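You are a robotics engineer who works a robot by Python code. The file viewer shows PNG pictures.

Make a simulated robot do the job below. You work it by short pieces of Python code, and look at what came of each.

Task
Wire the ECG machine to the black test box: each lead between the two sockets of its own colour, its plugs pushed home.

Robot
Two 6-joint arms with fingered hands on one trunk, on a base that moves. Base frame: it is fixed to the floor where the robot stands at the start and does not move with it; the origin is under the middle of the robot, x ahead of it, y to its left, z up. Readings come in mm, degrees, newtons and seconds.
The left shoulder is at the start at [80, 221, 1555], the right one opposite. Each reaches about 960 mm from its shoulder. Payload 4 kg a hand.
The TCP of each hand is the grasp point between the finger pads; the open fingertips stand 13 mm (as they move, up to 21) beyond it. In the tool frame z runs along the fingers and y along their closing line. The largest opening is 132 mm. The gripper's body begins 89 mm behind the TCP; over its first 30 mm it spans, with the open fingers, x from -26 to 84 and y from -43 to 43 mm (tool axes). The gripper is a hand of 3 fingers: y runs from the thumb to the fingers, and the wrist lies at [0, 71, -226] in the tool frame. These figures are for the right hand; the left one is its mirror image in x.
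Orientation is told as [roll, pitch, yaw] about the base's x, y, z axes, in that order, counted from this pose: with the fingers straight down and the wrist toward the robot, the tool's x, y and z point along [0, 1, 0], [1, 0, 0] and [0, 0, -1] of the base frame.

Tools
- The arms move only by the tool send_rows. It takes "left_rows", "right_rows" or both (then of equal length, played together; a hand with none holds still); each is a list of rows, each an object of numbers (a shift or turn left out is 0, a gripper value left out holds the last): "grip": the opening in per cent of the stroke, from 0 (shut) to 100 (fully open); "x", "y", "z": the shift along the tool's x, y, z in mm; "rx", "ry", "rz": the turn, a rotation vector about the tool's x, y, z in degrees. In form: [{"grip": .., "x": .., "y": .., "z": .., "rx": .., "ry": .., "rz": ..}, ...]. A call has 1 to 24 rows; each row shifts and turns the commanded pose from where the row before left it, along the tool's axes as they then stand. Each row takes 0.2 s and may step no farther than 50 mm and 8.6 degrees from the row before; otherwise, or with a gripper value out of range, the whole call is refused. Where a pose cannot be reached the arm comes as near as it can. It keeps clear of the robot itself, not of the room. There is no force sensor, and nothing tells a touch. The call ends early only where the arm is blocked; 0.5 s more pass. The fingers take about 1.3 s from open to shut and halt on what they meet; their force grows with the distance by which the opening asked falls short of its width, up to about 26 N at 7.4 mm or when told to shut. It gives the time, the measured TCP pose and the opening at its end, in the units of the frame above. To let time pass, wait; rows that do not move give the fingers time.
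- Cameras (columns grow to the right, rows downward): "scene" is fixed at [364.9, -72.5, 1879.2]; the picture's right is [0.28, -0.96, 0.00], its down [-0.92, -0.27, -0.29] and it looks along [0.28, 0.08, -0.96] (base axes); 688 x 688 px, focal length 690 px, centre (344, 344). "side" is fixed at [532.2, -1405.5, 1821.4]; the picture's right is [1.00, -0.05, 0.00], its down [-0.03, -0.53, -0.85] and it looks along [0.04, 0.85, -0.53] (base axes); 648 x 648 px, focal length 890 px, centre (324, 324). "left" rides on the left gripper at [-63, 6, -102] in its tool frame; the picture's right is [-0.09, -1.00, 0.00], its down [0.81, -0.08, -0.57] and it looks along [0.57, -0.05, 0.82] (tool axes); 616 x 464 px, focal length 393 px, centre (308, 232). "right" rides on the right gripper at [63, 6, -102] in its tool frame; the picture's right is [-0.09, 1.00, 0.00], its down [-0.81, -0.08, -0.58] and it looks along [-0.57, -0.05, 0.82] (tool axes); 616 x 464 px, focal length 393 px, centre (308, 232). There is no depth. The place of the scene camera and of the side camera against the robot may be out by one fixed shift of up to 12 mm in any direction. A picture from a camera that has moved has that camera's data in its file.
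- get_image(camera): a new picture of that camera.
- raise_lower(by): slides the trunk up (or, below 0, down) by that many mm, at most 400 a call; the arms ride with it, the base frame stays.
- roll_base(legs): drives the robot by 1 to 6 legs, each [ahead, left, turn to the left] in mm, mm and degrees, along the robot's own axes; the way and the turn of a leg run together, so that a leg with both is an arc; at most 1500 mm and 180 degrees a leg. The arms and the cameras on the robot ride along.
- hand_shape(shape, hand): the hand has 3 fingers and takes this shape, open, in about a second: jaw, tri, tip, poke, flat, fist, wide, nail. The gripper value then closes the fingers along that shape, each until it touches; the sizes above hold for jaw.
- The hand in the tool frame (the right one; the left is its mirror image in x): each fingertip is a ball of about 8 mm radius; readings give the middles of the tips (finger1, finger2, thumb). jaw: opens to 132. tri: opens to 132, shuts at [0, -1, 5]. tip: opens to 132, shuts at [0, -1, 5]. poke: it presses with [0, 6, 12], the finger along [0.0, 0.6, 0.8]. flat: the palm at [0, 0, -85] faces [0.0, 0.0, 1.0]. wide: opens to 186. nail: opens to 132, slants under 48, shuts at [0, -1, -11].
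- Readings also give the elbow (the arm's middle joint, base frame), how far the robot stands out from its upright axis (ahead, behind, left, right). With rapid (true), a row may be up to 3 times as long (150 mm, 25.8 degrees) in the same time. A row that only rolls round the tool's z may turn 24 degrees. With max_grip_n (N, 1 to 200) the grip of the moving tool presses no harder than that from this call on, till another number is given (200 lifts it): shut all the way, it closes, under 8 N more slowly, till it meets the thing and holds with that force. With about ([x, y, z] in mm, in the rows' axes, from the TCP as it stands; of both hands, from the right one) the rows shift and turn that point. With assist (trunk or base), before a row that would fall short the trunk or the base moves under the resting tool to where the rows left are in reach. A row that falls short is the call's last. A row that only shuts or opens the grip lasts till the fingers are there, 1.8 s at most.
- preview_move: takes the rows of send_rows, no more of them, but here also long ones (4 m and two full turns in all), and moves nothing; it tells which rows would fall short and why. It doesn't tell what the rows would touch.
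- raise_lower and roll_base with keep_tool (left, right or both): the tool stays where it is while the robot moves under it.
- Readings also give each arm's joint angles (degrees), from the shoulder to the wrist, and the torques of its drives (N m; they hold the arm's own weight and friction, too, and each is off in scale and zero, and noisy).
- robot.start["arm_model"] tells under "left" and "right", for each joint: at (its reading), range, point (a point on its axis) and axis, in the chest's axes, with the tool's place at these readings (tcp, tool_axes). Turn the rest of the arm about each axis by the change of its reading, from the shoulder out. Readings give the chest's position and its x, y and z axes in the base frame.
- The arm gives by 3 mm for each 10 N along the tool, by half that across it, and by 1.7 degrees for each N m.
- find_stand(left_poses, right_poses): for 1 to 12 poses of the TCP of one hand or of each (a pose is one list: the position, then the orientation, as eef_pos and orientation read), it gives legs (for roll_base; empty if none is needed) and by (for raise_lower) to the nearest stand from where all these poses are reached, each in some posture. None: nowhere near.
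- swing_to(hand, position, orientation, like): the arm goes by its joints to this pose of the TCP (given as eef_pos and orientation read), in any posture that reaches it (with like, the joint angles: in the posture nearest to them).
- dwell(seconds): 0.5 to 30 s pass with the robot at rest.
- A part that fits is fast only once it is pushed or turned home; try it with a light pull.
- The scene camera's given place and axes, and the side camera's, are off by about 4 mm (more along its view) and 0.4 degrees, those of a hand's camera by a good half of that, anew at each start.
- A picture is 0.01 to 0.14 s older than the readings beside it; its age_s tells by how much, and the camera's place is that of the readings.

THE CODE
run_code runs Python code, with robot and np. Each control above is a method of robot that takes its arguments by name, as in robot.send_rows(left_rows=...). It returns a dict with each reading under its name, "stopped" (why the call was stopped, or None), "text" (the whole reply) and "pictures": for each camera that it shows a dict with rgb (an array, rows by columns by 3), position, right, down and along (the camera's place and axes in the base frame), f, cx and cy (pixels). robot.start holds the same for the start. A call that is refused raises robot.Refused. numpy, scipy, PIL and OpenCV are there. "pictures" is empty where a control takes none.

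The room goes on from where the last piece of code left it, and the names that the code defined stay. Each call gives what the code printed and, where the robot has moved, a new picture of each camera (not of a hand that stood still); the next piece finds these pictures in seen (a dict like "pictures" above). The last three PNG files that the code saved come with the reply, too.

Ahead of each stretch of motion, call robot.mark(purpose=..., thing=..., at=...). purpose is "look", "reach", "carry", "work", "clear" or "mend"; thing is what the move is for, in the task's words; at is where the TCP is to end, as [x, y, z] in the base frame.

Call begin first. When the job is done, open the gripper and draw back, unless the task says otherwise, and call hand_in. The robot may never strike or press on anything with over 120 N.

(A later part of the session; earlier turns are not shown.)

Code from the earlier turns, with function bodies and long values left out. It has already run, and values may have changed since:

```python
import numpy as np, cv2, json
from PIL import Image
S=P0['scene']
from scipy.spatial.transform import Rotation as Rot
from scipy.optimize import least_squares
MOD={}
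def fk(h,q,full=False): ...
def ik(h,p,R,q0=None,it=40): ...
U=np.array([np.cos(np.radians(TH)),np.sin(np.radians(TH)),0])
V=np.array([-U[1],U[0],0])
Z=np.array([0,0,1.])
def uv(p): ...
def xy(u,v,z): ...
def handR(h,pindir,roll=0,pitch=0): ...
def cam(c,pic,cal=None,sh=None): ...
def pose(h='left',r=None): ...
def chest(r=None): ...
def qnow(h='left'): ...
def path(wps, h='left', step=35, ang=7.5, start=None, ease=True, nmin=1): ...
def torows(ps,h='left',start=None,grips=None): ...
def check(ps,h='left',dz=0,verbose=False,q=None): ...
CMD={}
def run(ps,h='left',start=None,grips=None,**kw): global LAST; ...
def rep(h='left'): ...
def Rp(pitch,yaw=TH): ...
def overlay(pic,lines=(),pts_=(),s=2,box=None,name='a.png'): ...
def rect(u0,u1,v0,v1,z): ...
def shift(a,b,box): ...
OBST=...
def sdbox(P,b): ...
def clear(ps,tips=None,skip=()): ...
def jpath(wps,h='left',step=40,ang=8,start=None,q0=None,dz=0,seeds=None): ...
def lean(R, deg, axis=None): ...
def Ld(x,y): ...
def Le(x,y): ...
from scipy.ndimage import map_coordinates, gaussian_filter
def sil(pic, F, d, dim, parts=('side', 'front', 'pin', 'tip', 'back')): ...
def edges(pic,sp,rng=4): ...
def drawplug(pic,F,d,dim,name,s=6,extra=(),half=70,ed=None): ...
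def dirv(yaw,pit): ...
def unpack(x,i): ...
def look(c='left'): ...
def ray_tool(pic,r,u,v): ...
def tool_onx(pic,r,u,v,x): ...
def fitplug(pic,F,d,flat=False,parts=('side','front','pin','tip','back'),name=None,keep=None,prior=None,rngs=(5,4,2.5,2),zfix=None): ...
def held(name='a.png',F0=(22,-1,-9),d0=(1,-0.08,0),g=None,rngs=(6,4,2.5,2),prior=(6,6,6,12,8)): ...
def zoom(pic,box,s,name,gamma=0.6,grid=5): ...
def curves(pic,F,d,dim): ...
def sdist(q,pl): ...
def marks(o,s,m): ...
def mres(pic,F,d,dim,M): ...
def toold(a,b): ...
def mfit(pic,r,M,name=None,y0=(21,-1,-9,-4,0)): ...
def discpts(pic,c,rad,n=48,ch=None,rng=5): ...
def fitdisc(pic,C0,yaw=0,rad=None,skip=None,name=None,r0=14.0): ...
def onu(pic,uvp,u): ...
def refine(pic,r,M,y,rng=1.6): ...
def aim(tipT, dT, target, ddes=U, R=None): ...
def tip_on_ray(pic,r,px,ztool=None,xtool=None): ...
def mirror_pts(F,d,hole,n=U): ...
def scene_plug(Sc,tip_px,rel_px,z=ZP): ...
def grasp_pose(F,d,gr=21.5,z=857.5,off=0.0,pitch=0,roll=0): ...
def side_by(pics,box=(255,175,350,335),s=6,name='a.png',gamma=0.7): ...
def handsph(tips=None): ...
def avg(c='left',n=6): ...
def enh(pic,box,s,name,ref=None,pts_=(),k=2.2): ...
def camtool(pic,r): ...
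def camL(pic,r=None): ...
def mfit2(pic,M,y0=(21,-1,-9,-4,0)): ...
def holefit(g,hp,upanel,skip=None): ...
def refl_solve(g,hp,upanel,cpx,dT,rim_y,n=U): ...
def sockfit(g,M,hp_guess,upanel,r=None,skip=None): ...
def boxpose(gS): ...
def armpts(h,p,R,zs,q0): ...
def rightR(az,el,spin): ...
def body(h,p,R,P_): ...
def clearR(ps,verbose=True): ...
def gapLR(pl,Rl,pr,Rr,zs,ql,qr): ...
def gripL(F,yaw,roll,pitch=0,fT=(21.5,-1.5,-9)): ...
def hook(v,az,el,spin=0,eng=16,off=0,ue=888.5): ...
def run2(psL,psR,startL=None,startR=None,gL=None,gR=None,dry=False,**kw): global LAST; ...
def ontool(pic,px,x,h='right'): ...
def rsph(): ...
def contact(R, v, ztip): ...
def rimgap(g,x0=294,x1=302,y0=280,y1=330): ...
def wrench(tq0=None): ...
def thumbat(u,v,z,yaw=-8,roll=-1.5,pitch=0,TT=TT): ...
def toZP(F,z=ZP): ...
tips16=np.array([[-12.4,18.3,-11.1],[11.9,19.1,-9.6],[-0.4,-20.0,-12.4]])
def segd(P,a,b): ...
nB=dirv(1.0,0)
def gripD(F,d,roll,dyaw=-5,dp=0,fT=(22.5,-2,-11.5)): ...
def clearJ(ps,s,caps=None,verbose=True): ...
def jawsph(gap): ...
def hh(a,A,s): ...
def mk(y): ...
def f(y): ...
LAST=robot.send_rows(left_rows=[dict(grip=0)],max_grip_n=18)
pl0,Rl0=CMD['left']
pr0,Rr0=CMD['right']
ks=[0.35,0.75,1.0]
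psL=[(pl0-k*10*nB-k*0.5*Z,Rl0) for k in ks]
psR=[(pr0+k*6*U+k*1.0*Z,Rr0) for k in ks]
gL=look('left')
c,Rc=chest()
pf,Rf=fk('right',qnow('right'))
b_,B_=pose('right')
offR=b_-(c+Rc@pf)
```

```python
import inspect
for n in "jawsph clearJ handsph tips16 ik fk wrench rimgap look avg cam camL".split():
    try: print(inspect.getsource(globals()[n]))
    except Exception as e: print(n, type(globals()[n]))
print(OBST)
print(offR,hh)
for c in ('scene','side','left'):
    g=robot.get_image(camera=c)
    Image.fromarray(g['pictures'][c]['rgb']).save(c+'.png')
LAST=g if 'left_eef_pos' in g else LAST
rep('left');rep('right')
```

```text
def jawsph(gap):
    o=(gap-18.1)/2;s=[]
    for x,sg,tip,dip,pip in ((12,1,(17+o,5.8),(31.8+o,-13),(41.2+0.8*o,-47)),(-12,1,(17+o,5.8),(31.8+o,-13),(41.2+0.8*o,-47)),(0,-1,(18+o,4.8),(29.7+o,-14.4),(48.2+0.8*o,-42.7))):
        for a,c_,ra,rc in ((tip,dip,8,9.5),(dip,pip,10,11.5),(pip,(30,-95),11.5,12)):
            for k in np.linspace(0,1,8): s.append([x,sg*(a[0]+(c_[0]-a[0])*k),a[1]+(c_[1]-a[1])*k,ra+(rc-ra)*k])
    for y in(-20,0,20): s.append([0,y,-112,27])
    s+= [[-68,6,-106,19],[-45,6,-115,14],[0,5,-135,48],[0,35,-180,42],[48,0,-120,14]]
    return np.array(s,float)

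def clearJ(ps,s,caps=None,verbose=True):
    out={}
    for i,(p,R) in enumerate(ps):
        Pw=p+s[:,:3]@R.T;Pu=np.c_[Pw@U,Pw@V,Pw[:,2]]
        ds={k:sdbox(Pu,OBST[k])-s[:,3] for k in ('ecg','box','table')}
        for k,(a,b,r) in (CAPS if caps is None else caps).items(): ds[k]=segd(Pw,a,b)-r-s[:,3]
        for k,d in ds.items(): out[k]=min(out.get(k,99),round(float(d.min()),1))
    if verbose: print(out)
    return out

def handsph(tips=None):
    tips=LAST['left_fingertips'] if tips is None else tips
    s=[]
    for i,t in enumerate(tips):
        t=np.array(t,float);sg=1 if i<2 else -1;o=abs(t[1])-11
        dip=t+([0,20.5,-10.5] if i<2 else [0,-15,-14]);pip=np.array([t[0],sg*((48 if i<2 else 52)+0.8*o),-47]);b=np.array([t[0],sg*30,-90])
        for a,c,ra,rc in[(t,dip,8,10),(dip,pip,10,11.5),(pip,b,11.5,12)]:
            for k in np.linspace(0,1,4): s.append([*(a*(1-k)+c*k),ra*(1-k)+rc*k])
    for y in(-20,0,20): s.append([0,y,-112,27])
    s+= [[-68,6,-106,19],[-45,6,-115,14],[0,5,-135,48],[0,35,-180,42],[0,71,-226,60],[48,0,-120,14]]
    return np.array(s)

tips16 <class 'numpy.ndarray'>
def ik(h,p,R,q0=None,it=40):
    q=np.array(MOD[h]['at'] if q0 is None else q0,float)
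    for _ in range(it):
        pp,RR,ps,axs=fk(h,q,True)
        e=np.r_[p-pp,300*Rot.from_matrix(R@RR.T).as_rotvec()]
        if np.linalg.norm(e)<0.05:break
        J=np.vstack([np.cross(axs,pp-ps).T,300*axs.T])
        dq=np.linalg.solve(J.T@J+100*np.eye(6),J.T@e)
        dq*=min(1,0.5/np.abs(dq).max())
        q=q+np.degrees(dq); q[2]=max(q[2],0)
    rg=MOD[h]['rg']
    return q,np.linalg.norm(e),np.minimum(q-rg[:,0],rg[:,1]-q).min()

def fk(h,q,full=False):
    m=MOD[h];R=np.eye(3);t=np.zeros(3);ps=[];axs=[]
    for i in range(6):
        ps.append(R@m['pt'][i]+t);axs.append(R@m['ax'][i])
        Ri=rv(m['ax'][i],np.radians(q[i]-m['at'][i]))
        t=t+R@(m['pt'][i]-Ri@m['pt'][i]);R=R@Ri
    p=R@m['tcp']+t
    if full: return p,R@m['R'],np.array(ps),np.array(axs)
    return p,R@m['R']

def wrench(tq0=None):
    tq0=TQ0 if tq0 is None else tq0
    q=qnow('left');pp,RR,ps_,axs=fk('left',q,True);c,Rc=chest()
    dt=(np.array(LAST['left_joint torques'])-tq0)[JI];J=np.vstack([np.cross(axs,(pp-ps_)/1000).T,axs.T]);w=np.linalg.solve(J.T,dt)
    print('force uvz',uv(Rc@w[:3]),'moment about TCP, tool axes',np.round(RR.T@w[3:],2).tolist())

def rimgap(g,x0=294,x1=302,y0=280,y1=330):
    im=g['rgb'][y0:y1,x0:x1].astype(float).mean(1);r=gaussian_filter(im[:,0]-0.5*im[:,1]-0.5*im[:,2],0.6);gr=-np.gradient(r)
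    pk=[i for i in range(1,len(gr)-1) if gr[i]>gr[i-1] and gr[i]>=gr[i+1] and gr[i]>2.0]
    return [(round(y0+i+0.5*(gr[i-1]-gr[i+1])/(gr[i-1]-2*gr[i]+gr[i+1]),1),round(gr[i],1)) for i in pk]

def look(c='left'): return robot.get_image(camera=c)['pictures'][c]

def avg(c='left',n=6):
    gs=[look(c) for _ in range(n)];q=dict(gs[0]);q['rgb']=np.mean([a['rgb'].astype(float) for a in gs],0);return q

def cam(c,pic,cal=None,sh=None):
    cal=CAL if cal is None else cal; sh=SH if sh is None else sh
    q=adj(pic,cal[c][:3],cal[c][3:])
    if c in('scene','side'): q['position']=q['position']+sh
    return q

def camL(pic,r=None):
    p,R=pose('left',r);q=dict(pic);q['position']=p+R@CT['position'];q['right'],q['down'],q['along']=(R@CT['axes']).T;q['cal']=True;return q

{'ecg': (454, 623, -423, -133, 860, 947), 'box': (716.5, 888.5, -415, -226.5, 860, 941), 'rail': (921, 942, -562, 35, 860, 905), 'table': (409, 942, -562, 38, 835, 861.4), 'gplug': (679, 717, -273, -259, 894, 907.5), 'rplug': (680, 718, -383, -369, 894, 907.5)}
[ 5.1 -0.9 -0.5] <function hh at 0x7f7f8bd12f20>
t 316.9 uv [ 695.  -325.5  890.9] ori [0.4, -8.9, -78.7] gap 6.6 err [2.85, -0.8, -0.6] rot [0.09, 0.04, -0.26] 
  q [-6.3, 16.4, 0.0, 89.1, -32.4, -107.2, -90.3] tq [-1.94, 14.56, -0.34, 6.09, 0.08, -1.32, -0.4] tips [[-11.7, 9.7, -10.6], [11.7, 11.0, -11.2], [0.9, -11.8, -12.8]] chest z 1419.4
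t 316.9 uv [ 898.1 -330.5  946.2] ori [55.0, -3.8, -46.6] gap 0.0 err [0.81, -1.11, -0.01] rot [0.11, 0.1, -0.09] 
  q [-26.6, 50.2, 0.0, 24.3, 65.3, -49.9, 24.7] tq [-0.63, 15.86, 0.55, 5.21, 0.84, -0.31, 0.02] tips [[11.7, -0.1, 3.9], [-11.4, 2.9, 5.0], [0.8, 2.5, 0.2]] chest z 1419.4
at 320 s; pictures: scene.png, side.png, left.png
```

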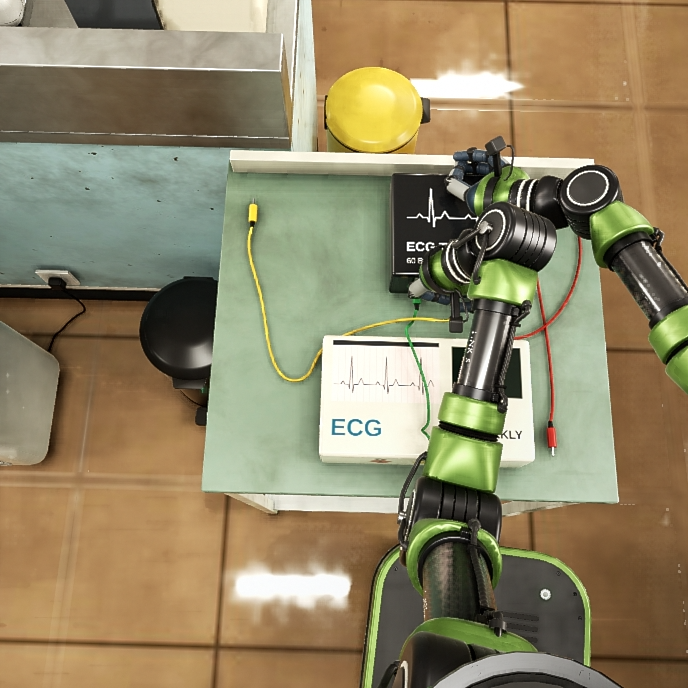

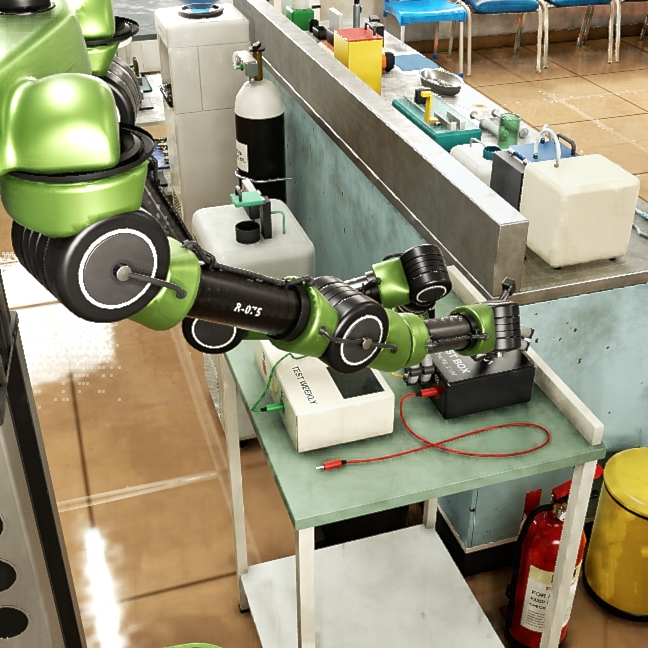

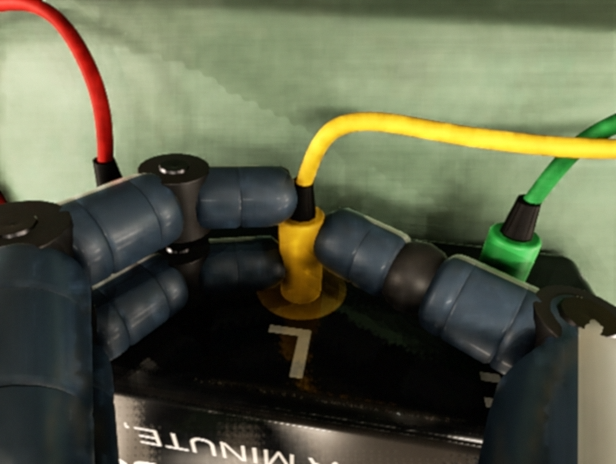

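```python
p0,R0=CMD['left']
Rl=handR('left',-3.5,-14,13)
psL=[(p0+2.5*U,R0),(p0+2.5*U+6*Z,R0),(p0-0.5*U+17*Z,R0)]
psL2=path([(xy(680,-320,935),handR('left',-3.5,-11,6)),(xy(655,-295,975),Rl)],start=psL[-1],step=25)
check(psL+psL2);clear(psL+psL2,tips16)
Rr=rightR(18,39,-42)
for v in(-340,-333,-326):
    o=contact(Rr,v,934.5);print(v,uv(o[0]),o[1:])
print('now',uv(CMD['right'][0]));clearR([CMD['right']])
print(MOD['left']['rg'],MOD['right']['rg'])
```

```text
check: rows 8 margin 3.8 max joint step 7.2 err 0.0 end q [  -1.7    7.   115.9  -29.2 -111.1  -93.3]
clear {'ecg': (29.2, 5, [-12.0, 18.0, -11.0]), 'box': (1.9, 0, [12.0, 50.0, -38.0]), 'rail': (192.9, 0, [48.0, 0.0, -120.0]), 'table': (31.2, 0, [-0.0, -20.0, -12.0]), 'gplug': (0.4, 0, [-0.0, -43.0, -33.0]), 'rplug': (2.7, 0, [12.0, 40.0, -20.0])}
-340 [ 901.9 -333.8  944.8] (np.float64(898.75), array([ 888.5, -354. ,  941. ]), array([0.9, 0. , 0.3]), array([-12. ,  15.1,  -8. ]), np.float64(28.950135317749513))
-333 [ 901.9 -326.8  944.8] (np.float64(898.75), array([ 888.5, -347. ,  941. ]), array([0.9, 0. , 0.3]), array([-12. ,  15.1,  -8. ]), np.float64(28.950135317749513))
-326 [ 901.9 -319.8  944.8] (np.float64(898.75), array([ 888.5, -340. ,  941. ]), array([0.9, 0. , 0.3]), array([-12. ,  15.1,  -8. ]), np.float64(28.950135317749513))
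now [ 897.3 -329.3  946.2]
clearR {'ecg': (139.1, 0, [0.0, 71.0, -226.0]), 'box': (-4.3, 0, [-12.0, 20.0, -12.0]), 'rail': (32.0, 0, [-12.0, 2.0, 3.0]), 'table': (65.6, 0, [-12.0, 2.0, 3.0]), 'gplug': (129.5, 0, [0.0, 0.0, -110.0]), 'rplug': (94.6, 0, [0.0, 5.0, -135.0])}
[[-107.  107.]
 [ -66.  124.]
 [   2.  147.]
 [-164.  164.]
 [-115.  115.]
 [-172.  172.]] [[-107.  107.]
 [ -66.  124.]
 [   2.  147.]
 [-164.  164.]
 [-115.  115.]
 [-172.  172.]]
at 320 s; pictures: none, as the robot has not moved
```

```python
Rl=handR('left',-3.5,-14,10)
psL=[(p0+2.5*U,R0),(p0+2.5*U+6*Z,R0),(p0-0.5*U+17*Z,R0)]
psL2=path([(xy(678,-318,937),handR('left',-3.5,-11,5)),(xy(640,-285,978),Rl)],start=psL[-1],step=25)
PL=psL+psL2
check(PL);clear(PL,tips16)
o=contact(Rr,-324,934.5);hookP=o[0]
pr0,Rr0=CMD['right']
PR=[(pr0,Rr0)]*3+path([(xy(906,-324,946.5),rightR(22,37,-43.5)),(hookP+1*U,Rr)],start=CMD['right'],step=5,ang=3,nmin=len(psL2),ease=False)
print(len(PL),len(PR))
while len(PL)<len(PR): PL.append(PL[-1])
while len(PR)<len(PL): PR.append(PR[-1])
check(PR,'right')
for p_ in PR: print(uv(p_[0]),clearR([p_],False)['box'],clearR([p_],False)['rail'])
run2(PL,PR,CMD['left'],CMD['right'],dry=True)
```

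```text
check: rows 8 margin 1.2 max joint step 7.6 err 0.0 end q [  -0.4    6.7  117.2  -29.3 -113.8  -97. ]
clear {'ecg': (26.5, 5, [-12.0, 18.0, -11.0]), 'box': (1.9, 0, [12.0, 50.0, -38.0]), 'rail': (192.9, 0, [48.0, 0.0, -120.0]), 'table': (31.2, 0, [-0.0, -20.0, -12.0]), 'gplug': (0.4, 0, [-0.0, -43.0, -33.0]), 'rplug': (2.7, 0, [12.0, 40.0, -20.0])}
8 8
check: rows 8 margin 10.1 max joint step 6.2 err 7.2 end q [-29.5  55.8  17.2  53.3 -44.8  32.9]
[ 897.3 -329.3  946.2] (-4.3, 0, [-12.0, 20.0, -12.0]) (32.0, 0, [-12.0, 2.0, 3.0])
[ 897.3 -329.3  946.2] (-4.3, 0, [-12.0, 20.0, -12.0]) (32.0, 0, [-12.0, 2.0, 3.0])
[ 897.3 -329.3  946.2] (-4.3, 0, [-12.0, 20.0, -12.0]) (32.0, 0, [-12.0, 2.0, 3.0])
[ 901.  -328.3  946.4] (-1.1, 0, [-12.0, 21.0, -15.0]) (29.9, 0, [-12.0, 2.0, 3.0])
[ 904.4 -326.6  946.5] (1.9, 0, [-12.0, 21.0, -15.0]) (28.2, 0, [-12.0, 2.0, 3.0])
[ 906.  -323.7  946.5] (3.6, 0, [0.0, -11.0, -15.0]) (27.6, 0, [-12.0, 2.0, 3.0])
[ 905.1 -320.7  945.8] (2.7, 0, [0.0, -9.0, -12.0]) (27.7, 0, [-12.0, 2.0, 3.0])
[ 902.9 -317.8  944.8] (0.9, 0, [0.0, -8.0, -11.0]) (28.4, 0, [-12.0, 2.0, 3.0])
every row is in reach
left fingertips at the last pose, as now bent (base frame): [[679.0, -124.0, 988.0], [702.0, -119.0, 992.0], [686.0, -100.0, 986.0]]
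right fingertips at the last pose, as now bent (base frame): [[959.0, -74.0, 954.0], [952.0, -88.0, 935.0], [953.0, -83.0, 947.0]]
at 322 s; pictures: scene, side
```

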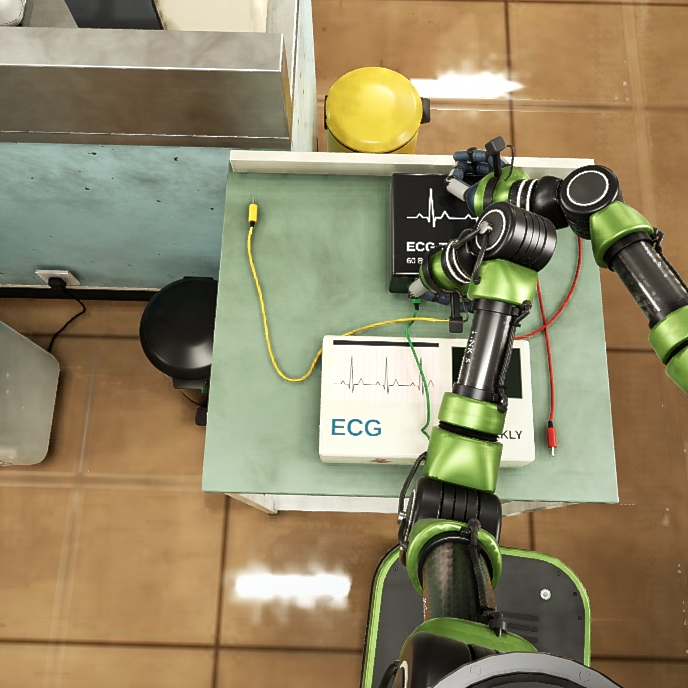

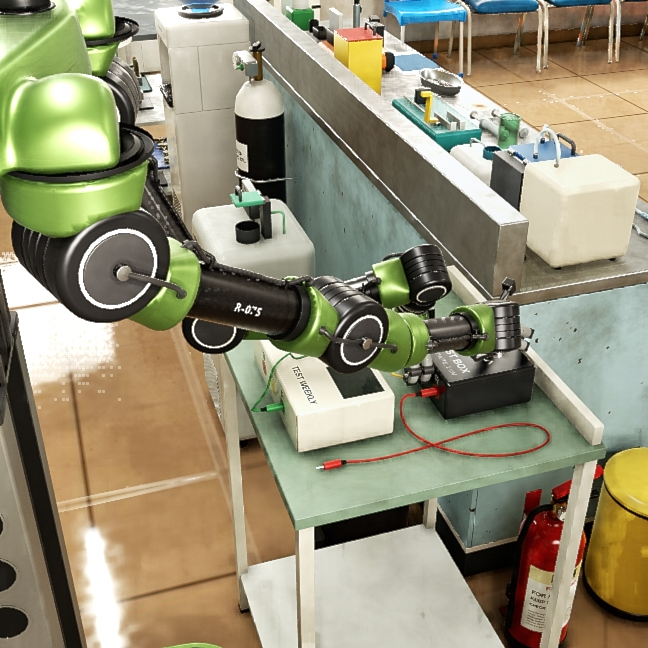

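```python
Rl=handR('left',-3.5,-14,10)
psL2=path([(xy(680,-319,935),handR('left',-3.5,-11,5)),(xy(655,-298,968),Rl)],start=psL[-1],step=25)
PL=psL+psL2
check(PL);clear(PL,tips16)
o=contact(Rr,-337,934.5);hookP=o[0]
PR=[(pr0,Rr0)]*3+path([(xy(902.5,-330,946.5),rightR(22,37,-43.5)),(hookP-1*U,Rr)],start=CMD['right'],step=5,ang=3,nmin=len(psL2),ease=False)
while len(PL)<len(PR): PL.append(PL[-1])
while len(PR)<len(PL): PR.append(PR[-1])
w,e,_=check(PR,'right')
for p_ in PR: print(uv(p_[0]),clearR([p_],False)['box'])
if e<1.5:
    robot.mark(purpose='clear',thing='yellow plug in the test box',at=PL[-1][0].tolist())
    run2(PL,PR,CMD['left'],CMD['right'],gL=[14]+[None]*(len(PL)-1))
```

```text
check: rows 8 margin 2.6 max joint step 6.3 err 0.0 end q [  -2.     8.3  113.3  -29.2 -112.4  -94.5]
clear {'ecg': (28.3, 6, [-12.0, 18.0, -11.0]), 'box': (1.9, 0, [12.0, 50.0, -38.0]), 'rail': (192.9, 0, [48.0, 0.0, -120.0]), 'table': (31.2, 0, [-0.0, -20.0, -12.0]), 'gplug': (0.4, 0, [-0.0, -43.0, -33.0]), 'rplug': (2.7, 0, [12.0, 40.0, -20.0])}
check: rows 8 margin 3.6 max joint step 6.1 err 0.5 end q [-28.5  61.1   5.6  59.4 -42.5  24.2]
[ 897.3 -329.3  946.2] (-4.3, 0, [-12.0, 20.0, -12.0])
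[ 897.3 -329.3  946.2] (-4.3, 0, [-12.0, 20.0, -12.0])
[ 897.3 -329.3  946.2] (-4.3, 0, [-12.0, 20.0, -12.0])
[ 900.3 -329.6  946.4] (-1.5, 0, [-12.0, 20.0, -12.0])
[ 902.2 -329.8  946.5] (0.5, 0, [-12.0, 21.0, -15.0])
[ 902.5 -330.1  946.4] (0.9, 0, [-12.0, 15.0, -8.0])
[ 902.2 -330.4  945.8] (0.5, 0, [-12.0, 15.0, -8.0])
[ 900.9 -330.8  944.8] (-1.0, 0, [-12.0, 13.0, -7.0])
t 325.4 uv [ 655.6 -297.8  968.1] ori [9.9, -13.7, -78.8] gap 18.7 err [0.61, 0.23, 0.1] rot [0.31, -0.08, -0.04] 
  q [-2.0, 8.0, 0.0, 113.5, -29.5, -112.2, -94.4] tq [-0.99, 11.39, -0.41, 5.61, -0.23, -0.11, 0.0] tips [[-12.0, 17.8, -11.0], [11.5, 18.0, -11.3], [-0.9, -17.6, -12.0]] chest z 1421.0
t 325.4 uv [ 900.4 -329.9  946.1] ori [49.9, -11.3, -47.6] gap 0.0 err [-0.45, 0.84, 1.27] rot [0.37, -0.08, -0.22] 
  q [-28.7, 52.2, 0.0, 24.2, 51.4, -48.1, 35.5] tq [-0.4, 17.23, 1.05, 6.34, 0.59, -0.03, -0.02] tips [[11.7, -0.1, 3.9], [-11.4, 2.9, 5.0], [0.1, 1.4, 1.4]] chest z 1421.0
at 326 s; pictures: scene, right, left, side
```

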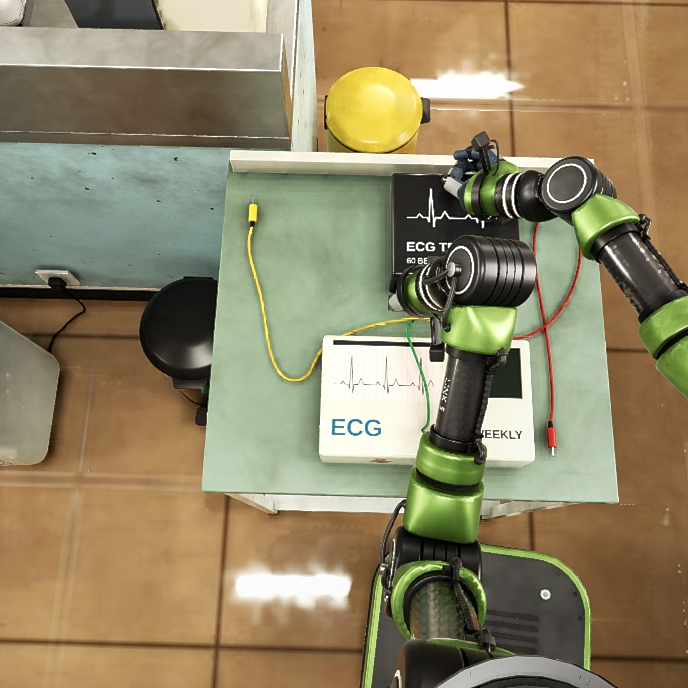

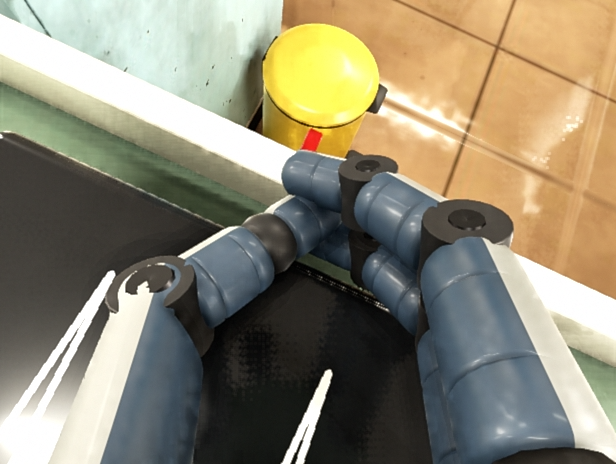

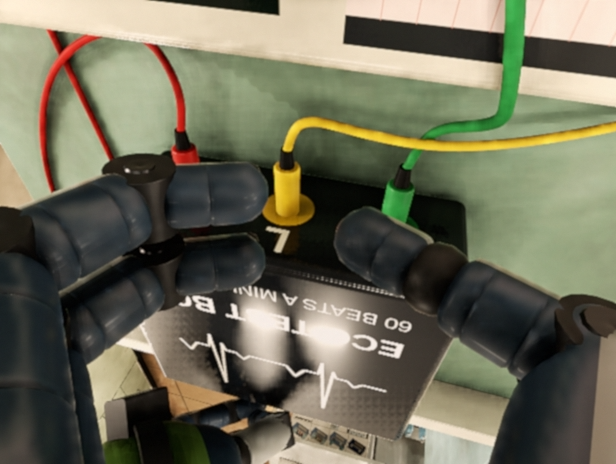

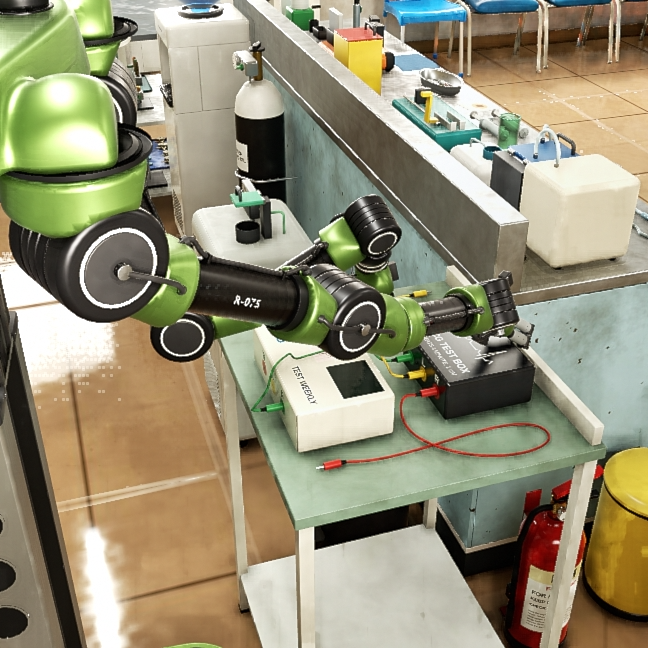

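```python
pr,Rr_=CMD['right']
ps=path([(pr-32*U-1*Z,Rr_)],start=CMD['right'],step=6)
check(ps,'right')
pv=robot.preview_move(right_rows=torows(ps,'right',CMD['right']));print(pv['text'])
if 'every row is in reach' in pv['text']:
    robot.mark(purpose='work',thing='black test box (slide it back to its place)',at=ps[-1][0].tolist())
    run(ps,'right',start=CMD['right'])
    gS=look('scene')
    def boxpose2(gS,seeds,ur=(690,826),vr=(-335,-238)):
        Sa=cam('scene',S);Sb=cam('scene',gS)
        us,vs=np.meshgrid(np.arange(*ur,1.0),np.arange(*vr,1.0),indexing='ij')
        Pw=us[...,None]*U+vs[...,None]*V+940*Z
        def samp(pic,Pw):
            q=Pw-pic['position'];z=q@pic['along'];return map_coordinates(gaussian_filter(pic['rgb'].mean(2),0.8),[pic['cy']+pic['f']*(q@pic['down'])/z,pic['cx']+pic['f']*(q@pic['right'])/z],order=1)
        a=samp(Sa,Pw);a=(a-a.mean())/a.std();c0=xy(752,-324,940)
        def f(y):
            b=samp(Sb,(Pw-c0)@Rot.from_euler('z',y[2],degrees=True).as_matrix().T+c0+xy(y[0],y[1],0));return ((b-b.mean())/b.std()-a).ravel()
        o=min((least_squares(f,[u0,v0,t0],loss='soft_l1',x_scale=[1,1,0.5]) for u0,v0,t0 in seeds),key=lambda o:o.cost);print('box moved u,v,turn',o.x,'res %.2f'%np.sqrt(np.mean(o.fun**2)));return o.x
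    boxpose2(gS,[(u0,2,t0) for u0 in(22,27,32,38) for t0 in(0,-3)],ur=(720,800),vr=(-305,-238))
```

```text
check: rows 7 margin 18.7 max joint step 6.6 err 0.0 end q [-29.7  42.1  42.8  45.7 -52.7  44.8]
every row is in reach
right fingertips at the last pose, as now bent (base frame): [[929.0, -95.0, 952.0], [923.0, -110.0, 934.0], [924.0, -104.0, 946.0]]
t 329.6 uv [ 873.9 -334.   948.4] ori [50.5, -11.7, -47.8] gap 0.0 err [5.07, -3.22, 4.57] rot [-0.04, 0.48, -0.4] 
  q [-29.6, 41.3, 0.0, 45.4, 44.7, -53.7, 45.6] tq [-8.51, 9.33, 1.08, 2.45, 2.13, -3.05, 0.78] tips [[11.6, -0.1, 3.0], [-12.2, 8.7, 8.5], [-0.6, 6.4, -0.8]] chest z 1421.0
box moved u,v,turn [35.6  0.8 -2.8] res 0.21
at 330 s; pictures: scene, right, side
```

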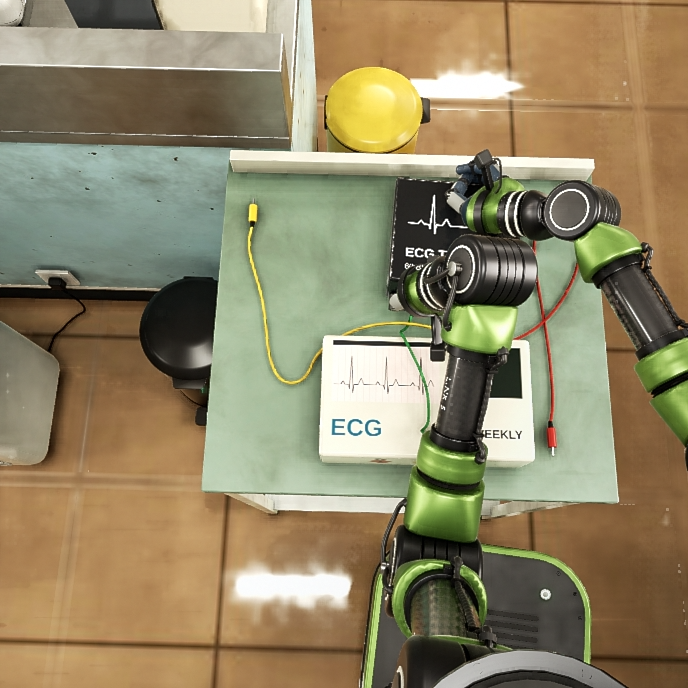

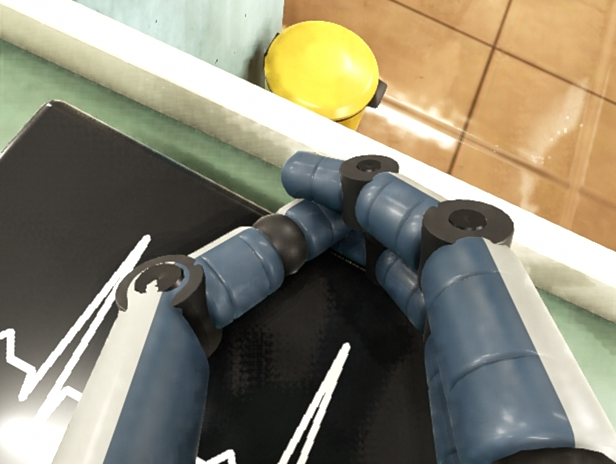

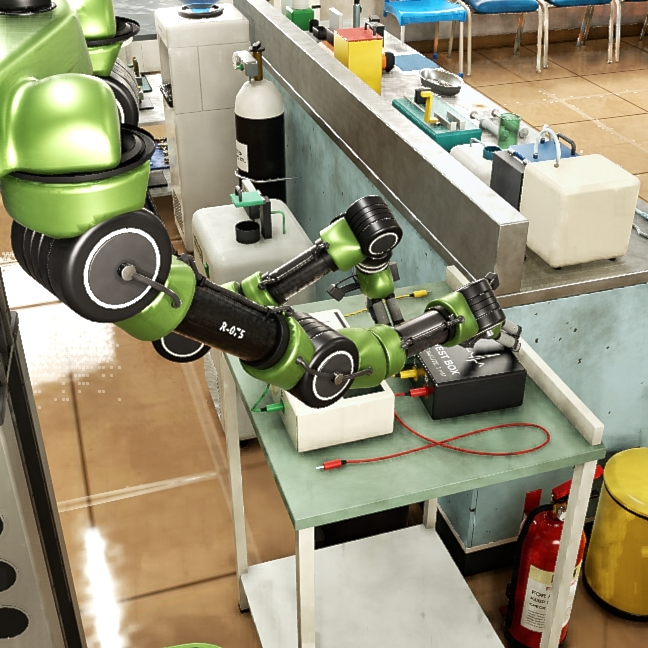

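```python
pr,Rr_=CMD['right']
ps=path([(pr-11*U+8*V-0.5*Z,Rr_)],start=CMD['right'],step=5)
check(ps,'right')
pv=robot.preview_move(right_rows=torows(ps,'right',CMD['right']));print(pv['text'])
if 'every row is in reach' in pv['text']:
    robot.mark(purpose='work',thing='black test box (slide it back to its place)',at=ps[-1][0].tolist())
    run(ps,'right',start=CMD['right'])
    gS=look('scene')
    bp=boxpose2(gS,[(u0,2,t0) for u0 in(22,27,32) for t0 in(0,-3)],ur=(720,800),vr=(-305,-238))
```

```text
check: rows 4 margin 41.4 max joint step 2.0 err 0.0 end q [-31.   40.3  46.1  44.3 -52.9  47.2]
every row is in reach
right fingertips at the last pose, as now bent (base frame): [[916.0, -90.0, 953.0], [916.0, -108.0, 933.0], [912.0, -103.0, 947.0]]
t 333.4 uv [ 865.2 -327.9  948.9] ori [50.7, -11.7, -48.0] gap 0.0 err [7.33, -5.12, 5.57] rot [-0.19, 0.64, -0.27] 
  q [-30.5, 39.4, 0.0, 48.7, 43.5, -54.1, 47.6] tq [-10.17, 6.8, 1.1, 2.08, 2.42, -3.37, 1.07] tips [[11.6, -0.1, 3.0], [-12.2, 8.7, 8.5], [-0.6, 6.4, -0.8]] chest z 1421.0
box moved u,v,turn [25.5  4.  -2.8] res 0.22
at 334 s; pictures: scene, right, side
```

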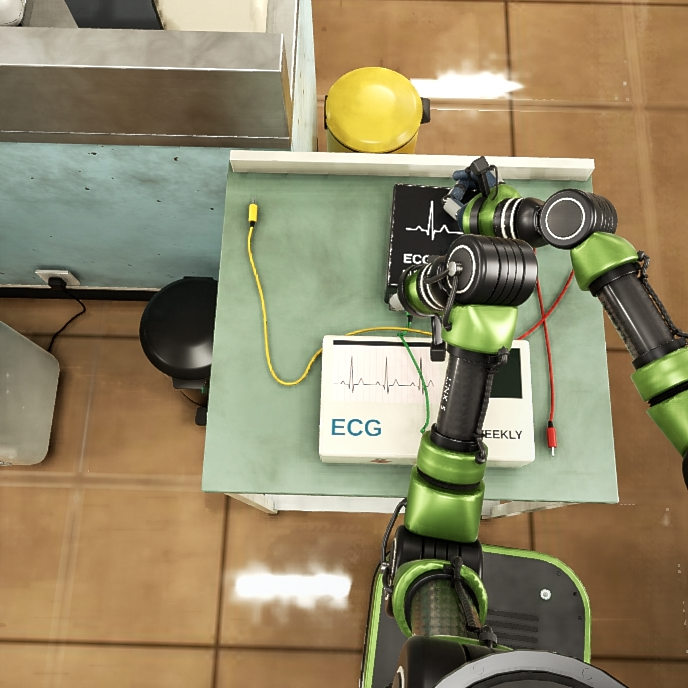

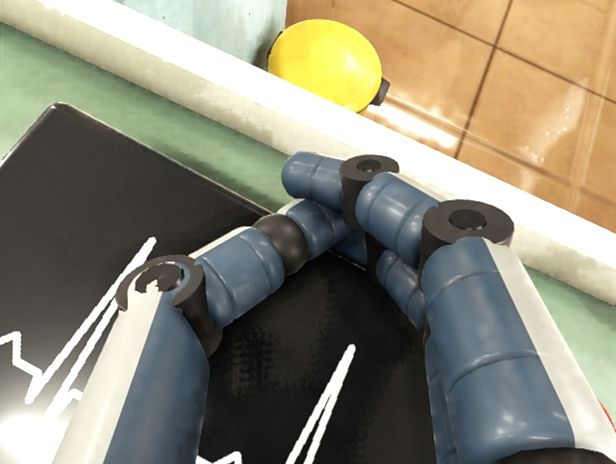

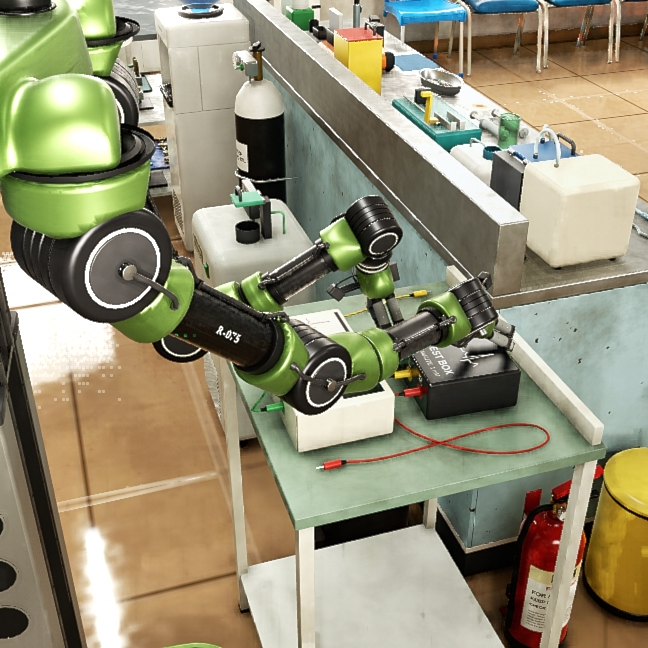

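```python
OBST['box']=(689,870,-414,-220,860,941)
c,Rc=chest()
for qp in([12,42,45,30,-80,0],[0,25,80,20,-70,30],[5,20,90,10,-70,20]):
    p_,R_=fk('right',np.array(qp,float));print(qp,uv(c+Rc@p_),'z axis',uv(Rc@R_[:,2]))
for zc in(1500,1520,1540,1560,1580):
    cz=c+(zc-c[2])*Z;out=[]
    for nm,p_,R_,sd in(('sweep0',xy(500,-511,880),handR('left',180,-4,0),[-27,-5,88,33,-66,114]),('sweep1',xy(500,-540,880),handR('left',180,-4,0),[-27,-5,88,33,-66,114]),('r1',xy(502,-496,856),handR('left',180,-4,0),[-27,-5,88,33,-66,114]),
        ('hi180',xy(500,-470,1020),handR('left',180,-4,0),[-27,-5,88,33,-66,114]),('hi90',xy(500,-330,1040),handR('left',90,-4,0),[-10,-25,110,0,-90,10]),('hi0',xy(440,-150,1020),handR('left',0,-4,0),[0,-28,113,-36,-87,-85]),
        ('R',xy(420,-217,891),handR('left',-3,-4,0),[0,-28,113,-36,-87,-85]),('Y',xy(420,-277,891),handR('left',-3,-4,0),[-12,-27,113,-31,-94,-75]),('y1',xy(842,-8,856),handR('left',0,-4,0),[20,50,30,-20,-60,-90])):
        q,e,m=ik('left',Rc.T@(p_-cz),Rc.T@R_,np.array(sd,float),100);out.append('%s e%.0f m%.0f'%(nm,e,m))
    print(zc,out)
```

```text
[12, 42, 45, 30, -80, 0] [ 901.5 -829.5  932.4] z axis [ 0.8  0.1 -0.6]
[0, 25, 80, 20, -70, 30] [ 891.9 -754.  1010.1] z axis [ 0.9 -0.2 -0.4]
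[5, 20, 90, 10, -70, 20] [ 862.1 -831.  1047.4] z axis [ 0.9 -0.3 -0.2]
1500 ['sweep0 e0 m41', 'sweep1 e0 m43', 'r1 e0 m43', 'hi180 e0 m18', 'hi90 e0 m-41', 'hi0 e0 m11', 'R e0 m23', 'Y e0 m13', 'y1 e60 m28']
1520 ['sweep0 e0 m44', 'sweep1 e0 m46', 'r1 e0 m46', 'hi180 e0 m21', 'hi90 e0 m-37', 'hi0 e0 m14', 'R e0 m26', 'Y e0 m16', 'y1 e72 m28']
1540 ['sweep0 e0 m47', 'sweep1 e0 m49', 'r1 e0 m49', 'hi180 e0 m24', 'hi90 e0 m-34', 'hi0 e0 m16', 'R e0 m28', 'Y e0 m19', 'y1 e84 m28']
1560 ['sweep0 e0 m50', 'sweep1 e0 m52', 'r1 e0 m52', 'hi180 e0 m27', 'hi90 e0 m-31', 'hi0 e0 m19', 'R e0 m31', 'Y e0 m21', 'y1 e97 m28']
1580 ['sweep0 e0 m53', 'sweep1 e0 m55', 'r1 e0 m55', 'hi180 e0 m30', 'hi90 e0 m-27', 'hi0 e0 m23', 'R e0 m34', 'Y e0 m24', 'y1 e110 m28']
at 334 s; pictures: none, as the robot has not moved
```

```python
pr,Rr_=CMD['right'];pa,_=pose('right')
p_,R_=fk('right',np.array([3,24,82,20,-70,30.]));park=(c+Rc@p_,Rc@R_)
ps1=[(pa+3*U-2*Z,Rr_),(pa+12*U+4*Z,Rr_),(pa+16*U+22*Z,Rr_)]
ps2=jpath([(pa+16*U-25*V+60*Z,Rr_),park],'right',start=ps1[-1],step=45,ang=8)
ps=ps1+ps2
check(ps,'right');print([ (clearR([a],False)['box'][0],clearR([a],False)['rail'][0]) for a in ps]);print(uv(park[0]))
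pv=robot.preview_move(right_rows=torows(ps,'right',CMD['right']));print(pv['text'])
if 'every row is in reach' in pv['text']:
    robot.mark(purpose='clear',thing='black test box',at=ps[-1][0].tolist())
    g=[None]*len(ps);g[5]=60
    run(ps,'right',start=CMD['right'],grips=g)
    robot.mark(purpose='reach',thing='free plug of the red lead',at=(pose()[0]+140*Z).tolist())
    LAST=robot.raise_lower(by=140);print(LAST['stopped']);CMD.pop('left');CMD.pop('right');rep('left');rep('right')
```

```text
check: rows 15 margin 38.4 max joint step 8.9 err 0.0 end q [  3.  24.  82.  20. -70.  30.]
[(-12.4, 56.2), (-3.6, 52.1), (13.2, 62.2), (33.1, 80.1), (56.6, 98.6), (68.9, 105.6), (91.7, 111.1), (109.9, 115.0), (136.5, 117.3), (168.7, 123.7), (204.2, 138.5), (241.7, 152.8), (274.6, 176.2), (304.6, 206.2), (320.0, 222.9)]
[ 883.7 -791.  1016.1]
every row is in reach
right fingertips at the last pose, as now bent (base frame): [[1058.0, -535.0, 1024.0], [1060.0, -560.0, 1015.0], [1053.0, -548.0, 1023.0]]
t 339.6 uv [ 883.6 -794.7 1017.1] ori [57.0, -47.5, -66.2] gap 79.2 err [-0.1, -3.68, 0.98] rot [0.01, 0.05, -0.15] 
  q [3.6, 23.6, 0.0, 83.1, 20.3, -70.8, 29.6] tq [-1.25, 11.04, 1.04, 6.22, 0.44, 0.52, 0.0] tips [[11.7, 47.7, 6.3], [-12.2, 47.3, 6.4], [0.3, -48.5, 4.9]] chest z 1421.8
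None
t 341.8 uv [ 657.5 -299.5 1106.3] ori [9.9, -13.6, -78.8] gap 18.7  
  q [-2.0, 8.0, 0.0, 113.3, -29.5, -112.1, -94.3] tq [-0.98, 12.24, -0.68, 5.26, -0.2, -0.08, 0.08] tips [[-12.0, 17.8, -11.0], [11.5, 18.0, -11.3], [-0.9, -17.6, -12.0]] chest z 1559.5
t 341.8 uv [ 882.  -794.8 1154.7] ori [56.9, -47.5, -66.2] gap 79.2  
  q [3.5, 23.5, 0.0, 82.9, 20.1, -70.6, 29.7] tq [-0.3, 11.83, 0.73, 6.2, 0.41, 0.39, 0.02] tips [[11.7, 47.7, 6.3], [-12.2, 47.3, 6.4], [0.3, -48.5, 4.9]] chest z 1559.5
at 342 s; pictures: scene, right, left, side
```

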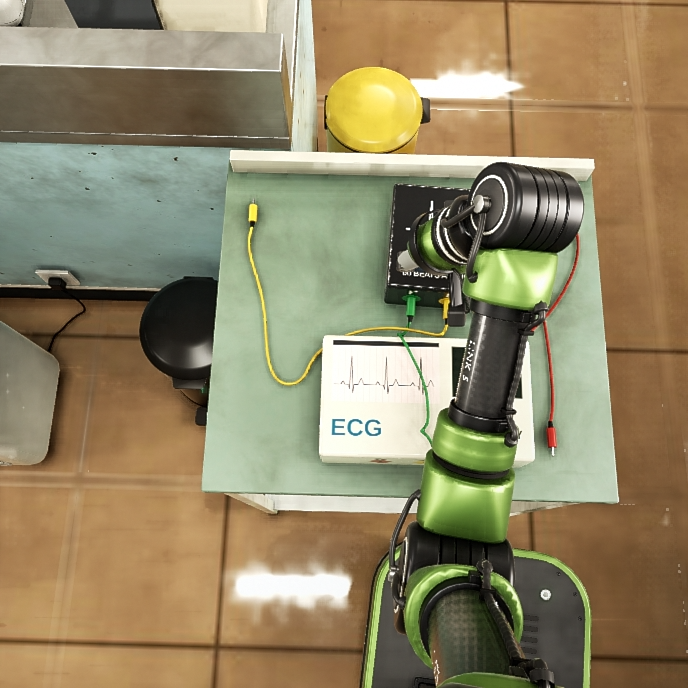

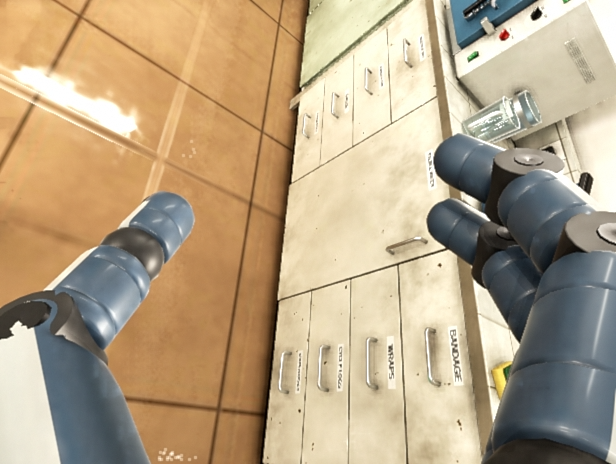

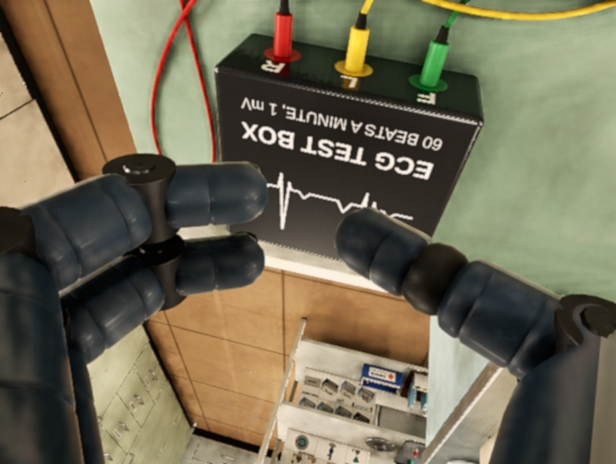

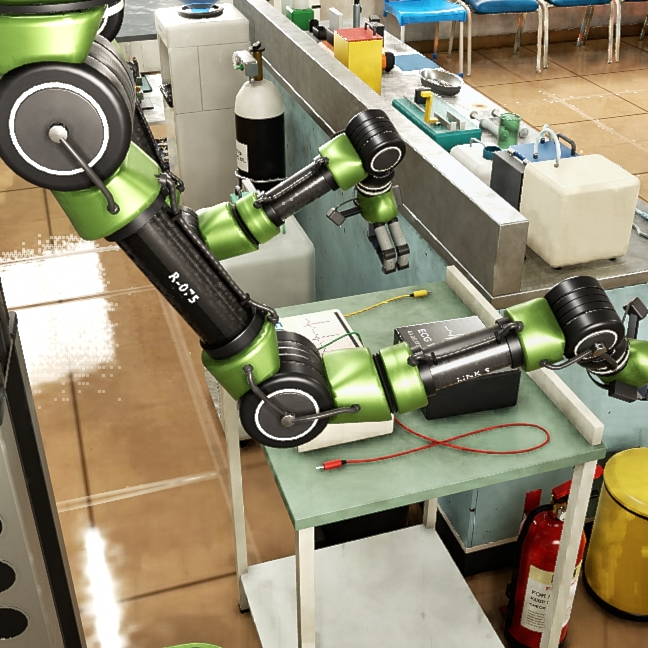

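```python
print(uv(np.array(LAST['right_elbow'])),uv(np.array(LAST['left_elbow'])))
Sc=cam('scene',seen['scene']);zoom(seen['scene'],(525,405,580,470),12,'a.png')
hov=(xy(500,-511,945),handR('left',180,-2,0))
ps=jpath([(xy(505,-505,1000),handR('left',172,-3,0)),hov],seeds={1:[-27,-10,100,33,-76,105],2:[-27,-5,92,33,-70,114]},step=45,ang=11)
check(ps)
t80=np.array([[-12,61,6],[12,61,6],[0,-62,5]])
clear(ps,t80)
rows=torows(ps);print([round(np.linalg.norm([r['rx'],r['ry'],r['rz']]),1) for r in rows]);print([uv(a[0]).round().tolist() for a in ps])
```

```text
[ 354.  -727.2 1229.6] [ 305.3 -269.2 1195.3]
check: rows 20 margin 3.0 max joint step 12.4 err 0.0 end q [-27.9  -5.8 100.5  32.2 -73.9 120.5]
clear {'ecg': (-1.4, 19, [-12.0, 82.0, -4.0]), 'box': (124.1, 15, [-12.0, 61.0, 6.0]), 'rail': (282.5, 5, [0.0, -62.0, 5.0]), 'table': (69.2, 19, [0.0, -62.0, 5.0]), 'gplug': (167.9, 1, [0.0, -62.0, 5.0]), 'rplug': (153.9, 15, [-12.0, 61.0, 6.0])}
[np.float64(5.3), np.float64(10.7), np.float64(10.7), np.float64(10.7), np.float64(10.7), np.float64(10.7), np.float64(10.7), np.float64(10.7), np.float64(10.7), np.float64(10.7), np.float64(10.7), np.float64(10.7), np.float64(10.7), np.float64(10.7), np.float64(10.7), np.float64(10.7), np.float64(10.7), np.float64(10.4), np.float64(7.0), np.float64(2.9)]
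[[666.0, -311.0, 1108.0], [681.0, -334.0, 1111.0], [694.0, -353.0, 1116.0], [704.0, -370.0, 1121.0], [712.0, -384.0, 1126.0], [717.0, -395.0, 1129.0], [719.0, -404.0, 1130.0], [718.0, -412.0, 1128.0], [713.0, -418.0, 1124.0], [705.0, -424.0, 1117.0], [693.0, -430.0, 1108.0], [677.0, -436.0, 1097.0], [657.0, -443.0, 1085.0], [634.0, -452.0, 1072.0], [607.0, -461.0, 1058.0], [578.0, -473.0, 1043.0], [546.0, -486.0, 1027.0], [512.0, -502.0, 1006.0], [501.0, -510.0, 967.0], [500.0, -511.0, 945.0]]
at 342 s; pictures: a.png
```

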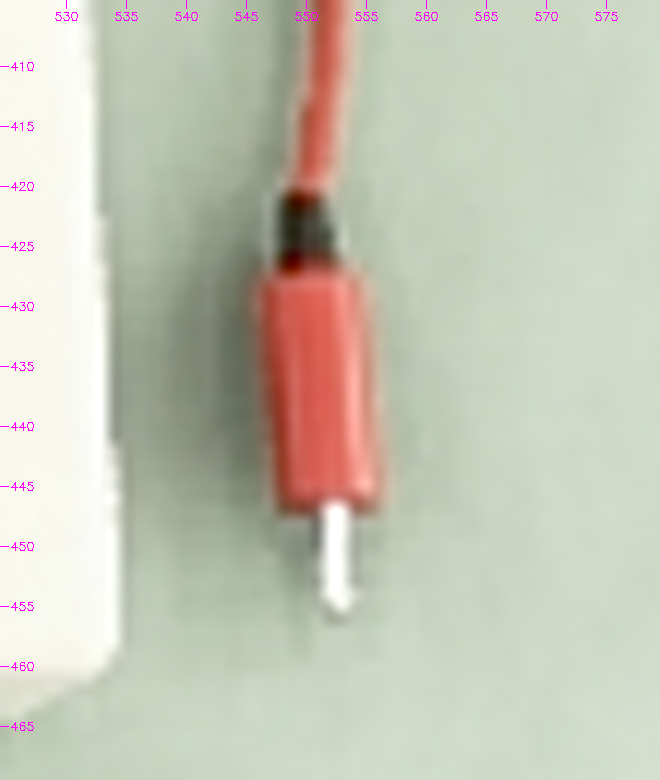

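```python
scene_plug(Sc,(552.2,455.5),(549.5,420))
hov=(xy(500,-511,968),handR('left',180,-2,0))
ps=jpath([hov],seeds={1:[-27,-5,100,33,-74,118]},step=45,ang=10.5)
check(ps);clear(ps,t80);print([uv(a[0]).round().tolist() for a in ps])
pv=robot.preview_move(left_rows=torows(ps));print(pv['text'])
if 'every row is in reach' in pv['text'] and len(ps)<=24:
    robot.mark(purpose='reach',thing='free plug of the red lead',at=ps[-1][0].tolist())
    g=[None]*len(ps);g[6]=85
    run(ps,grips=g,rapid=True,max_grip_n=5)
```

```text
scene plug: front [ 485.9 -467.1  867.8] dir -178.7 len 51.8
check: rows 21 margin 4.0 max joint step 12.4 err 0.0 end q [-27.9  -5.8 104.3  31.6 -77.1 122.6]
clear {'ecg': (18.4, 19, [12.0, 68.0, 2.0]), 'box': (75.7, 9, [0.0, -72.0, -4.0]), 'rail': (257.7, 7, [0.0, -62.0, 5.0]), 'table': (92.0, 19, [0.0, -62.0, 5.0]), 'gplug': (147.5, 4, [0.0, -77.0, -9.0]), 'rplug': (112.7, 8, [0.0, -77.0, -9.0])}
[[666.0, -311.0, 1104.0], [681.0, -334.0, 1100.0], [694.0, -354.0, 1099.0], [704.0, -371.0, 1098.0], [712.0, -386.0, 1097.0], [717.0, -399.0, 1096.0], [719.0, -409.0, 1093.0], [719.0, -417.0, 1089.0], [715.0, -423.0, 1084.0], [709.0, -429.0, 1076.0], [701.0, -433.0, 1067.0], [689.0, -438.0, 1056.0], [675.0, -443.0, 1044.0], [658.0, -448.0, 1031.0], [639.0, -455.0, 1018.0], [617.0, -462.0, 1006.0], [593.0, -471.0, 994.0], [568.0, -481.0, 984.0], [541.0, -492.0, 976.0], [514.0, -505.0, 970.0], [500.0, -511.0, 968.0]]
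every row is in reach
left fingertips at the last pose, as now bent (base frame): [[619.0, -348.0, 981.0], [596.0, -354.0, 981.0], [617.0, -386.0, 981.0]]
t 347.3 uv [ 500.1 -512.   969.6] ori [-0.2, -1.7, 104.7] gap 112.1 err [0.09, -0.99, 1.6] rot [0.3, -0.2, -0.1] 
  q [-28.1, -6.5, 0.0, 105.0, 31.7, -76.8, 122.8] tq [-0.78, 7.08, -0.65, 6.01, 0.5, 0.14, -0.02] tips [[-11.7, 63.9, 5.4], [11.8, 63.9, 4.8], [0.1, -65.3, 3.9]] chest z 1559.6
at 347 s; pictures: scene, left, side
```

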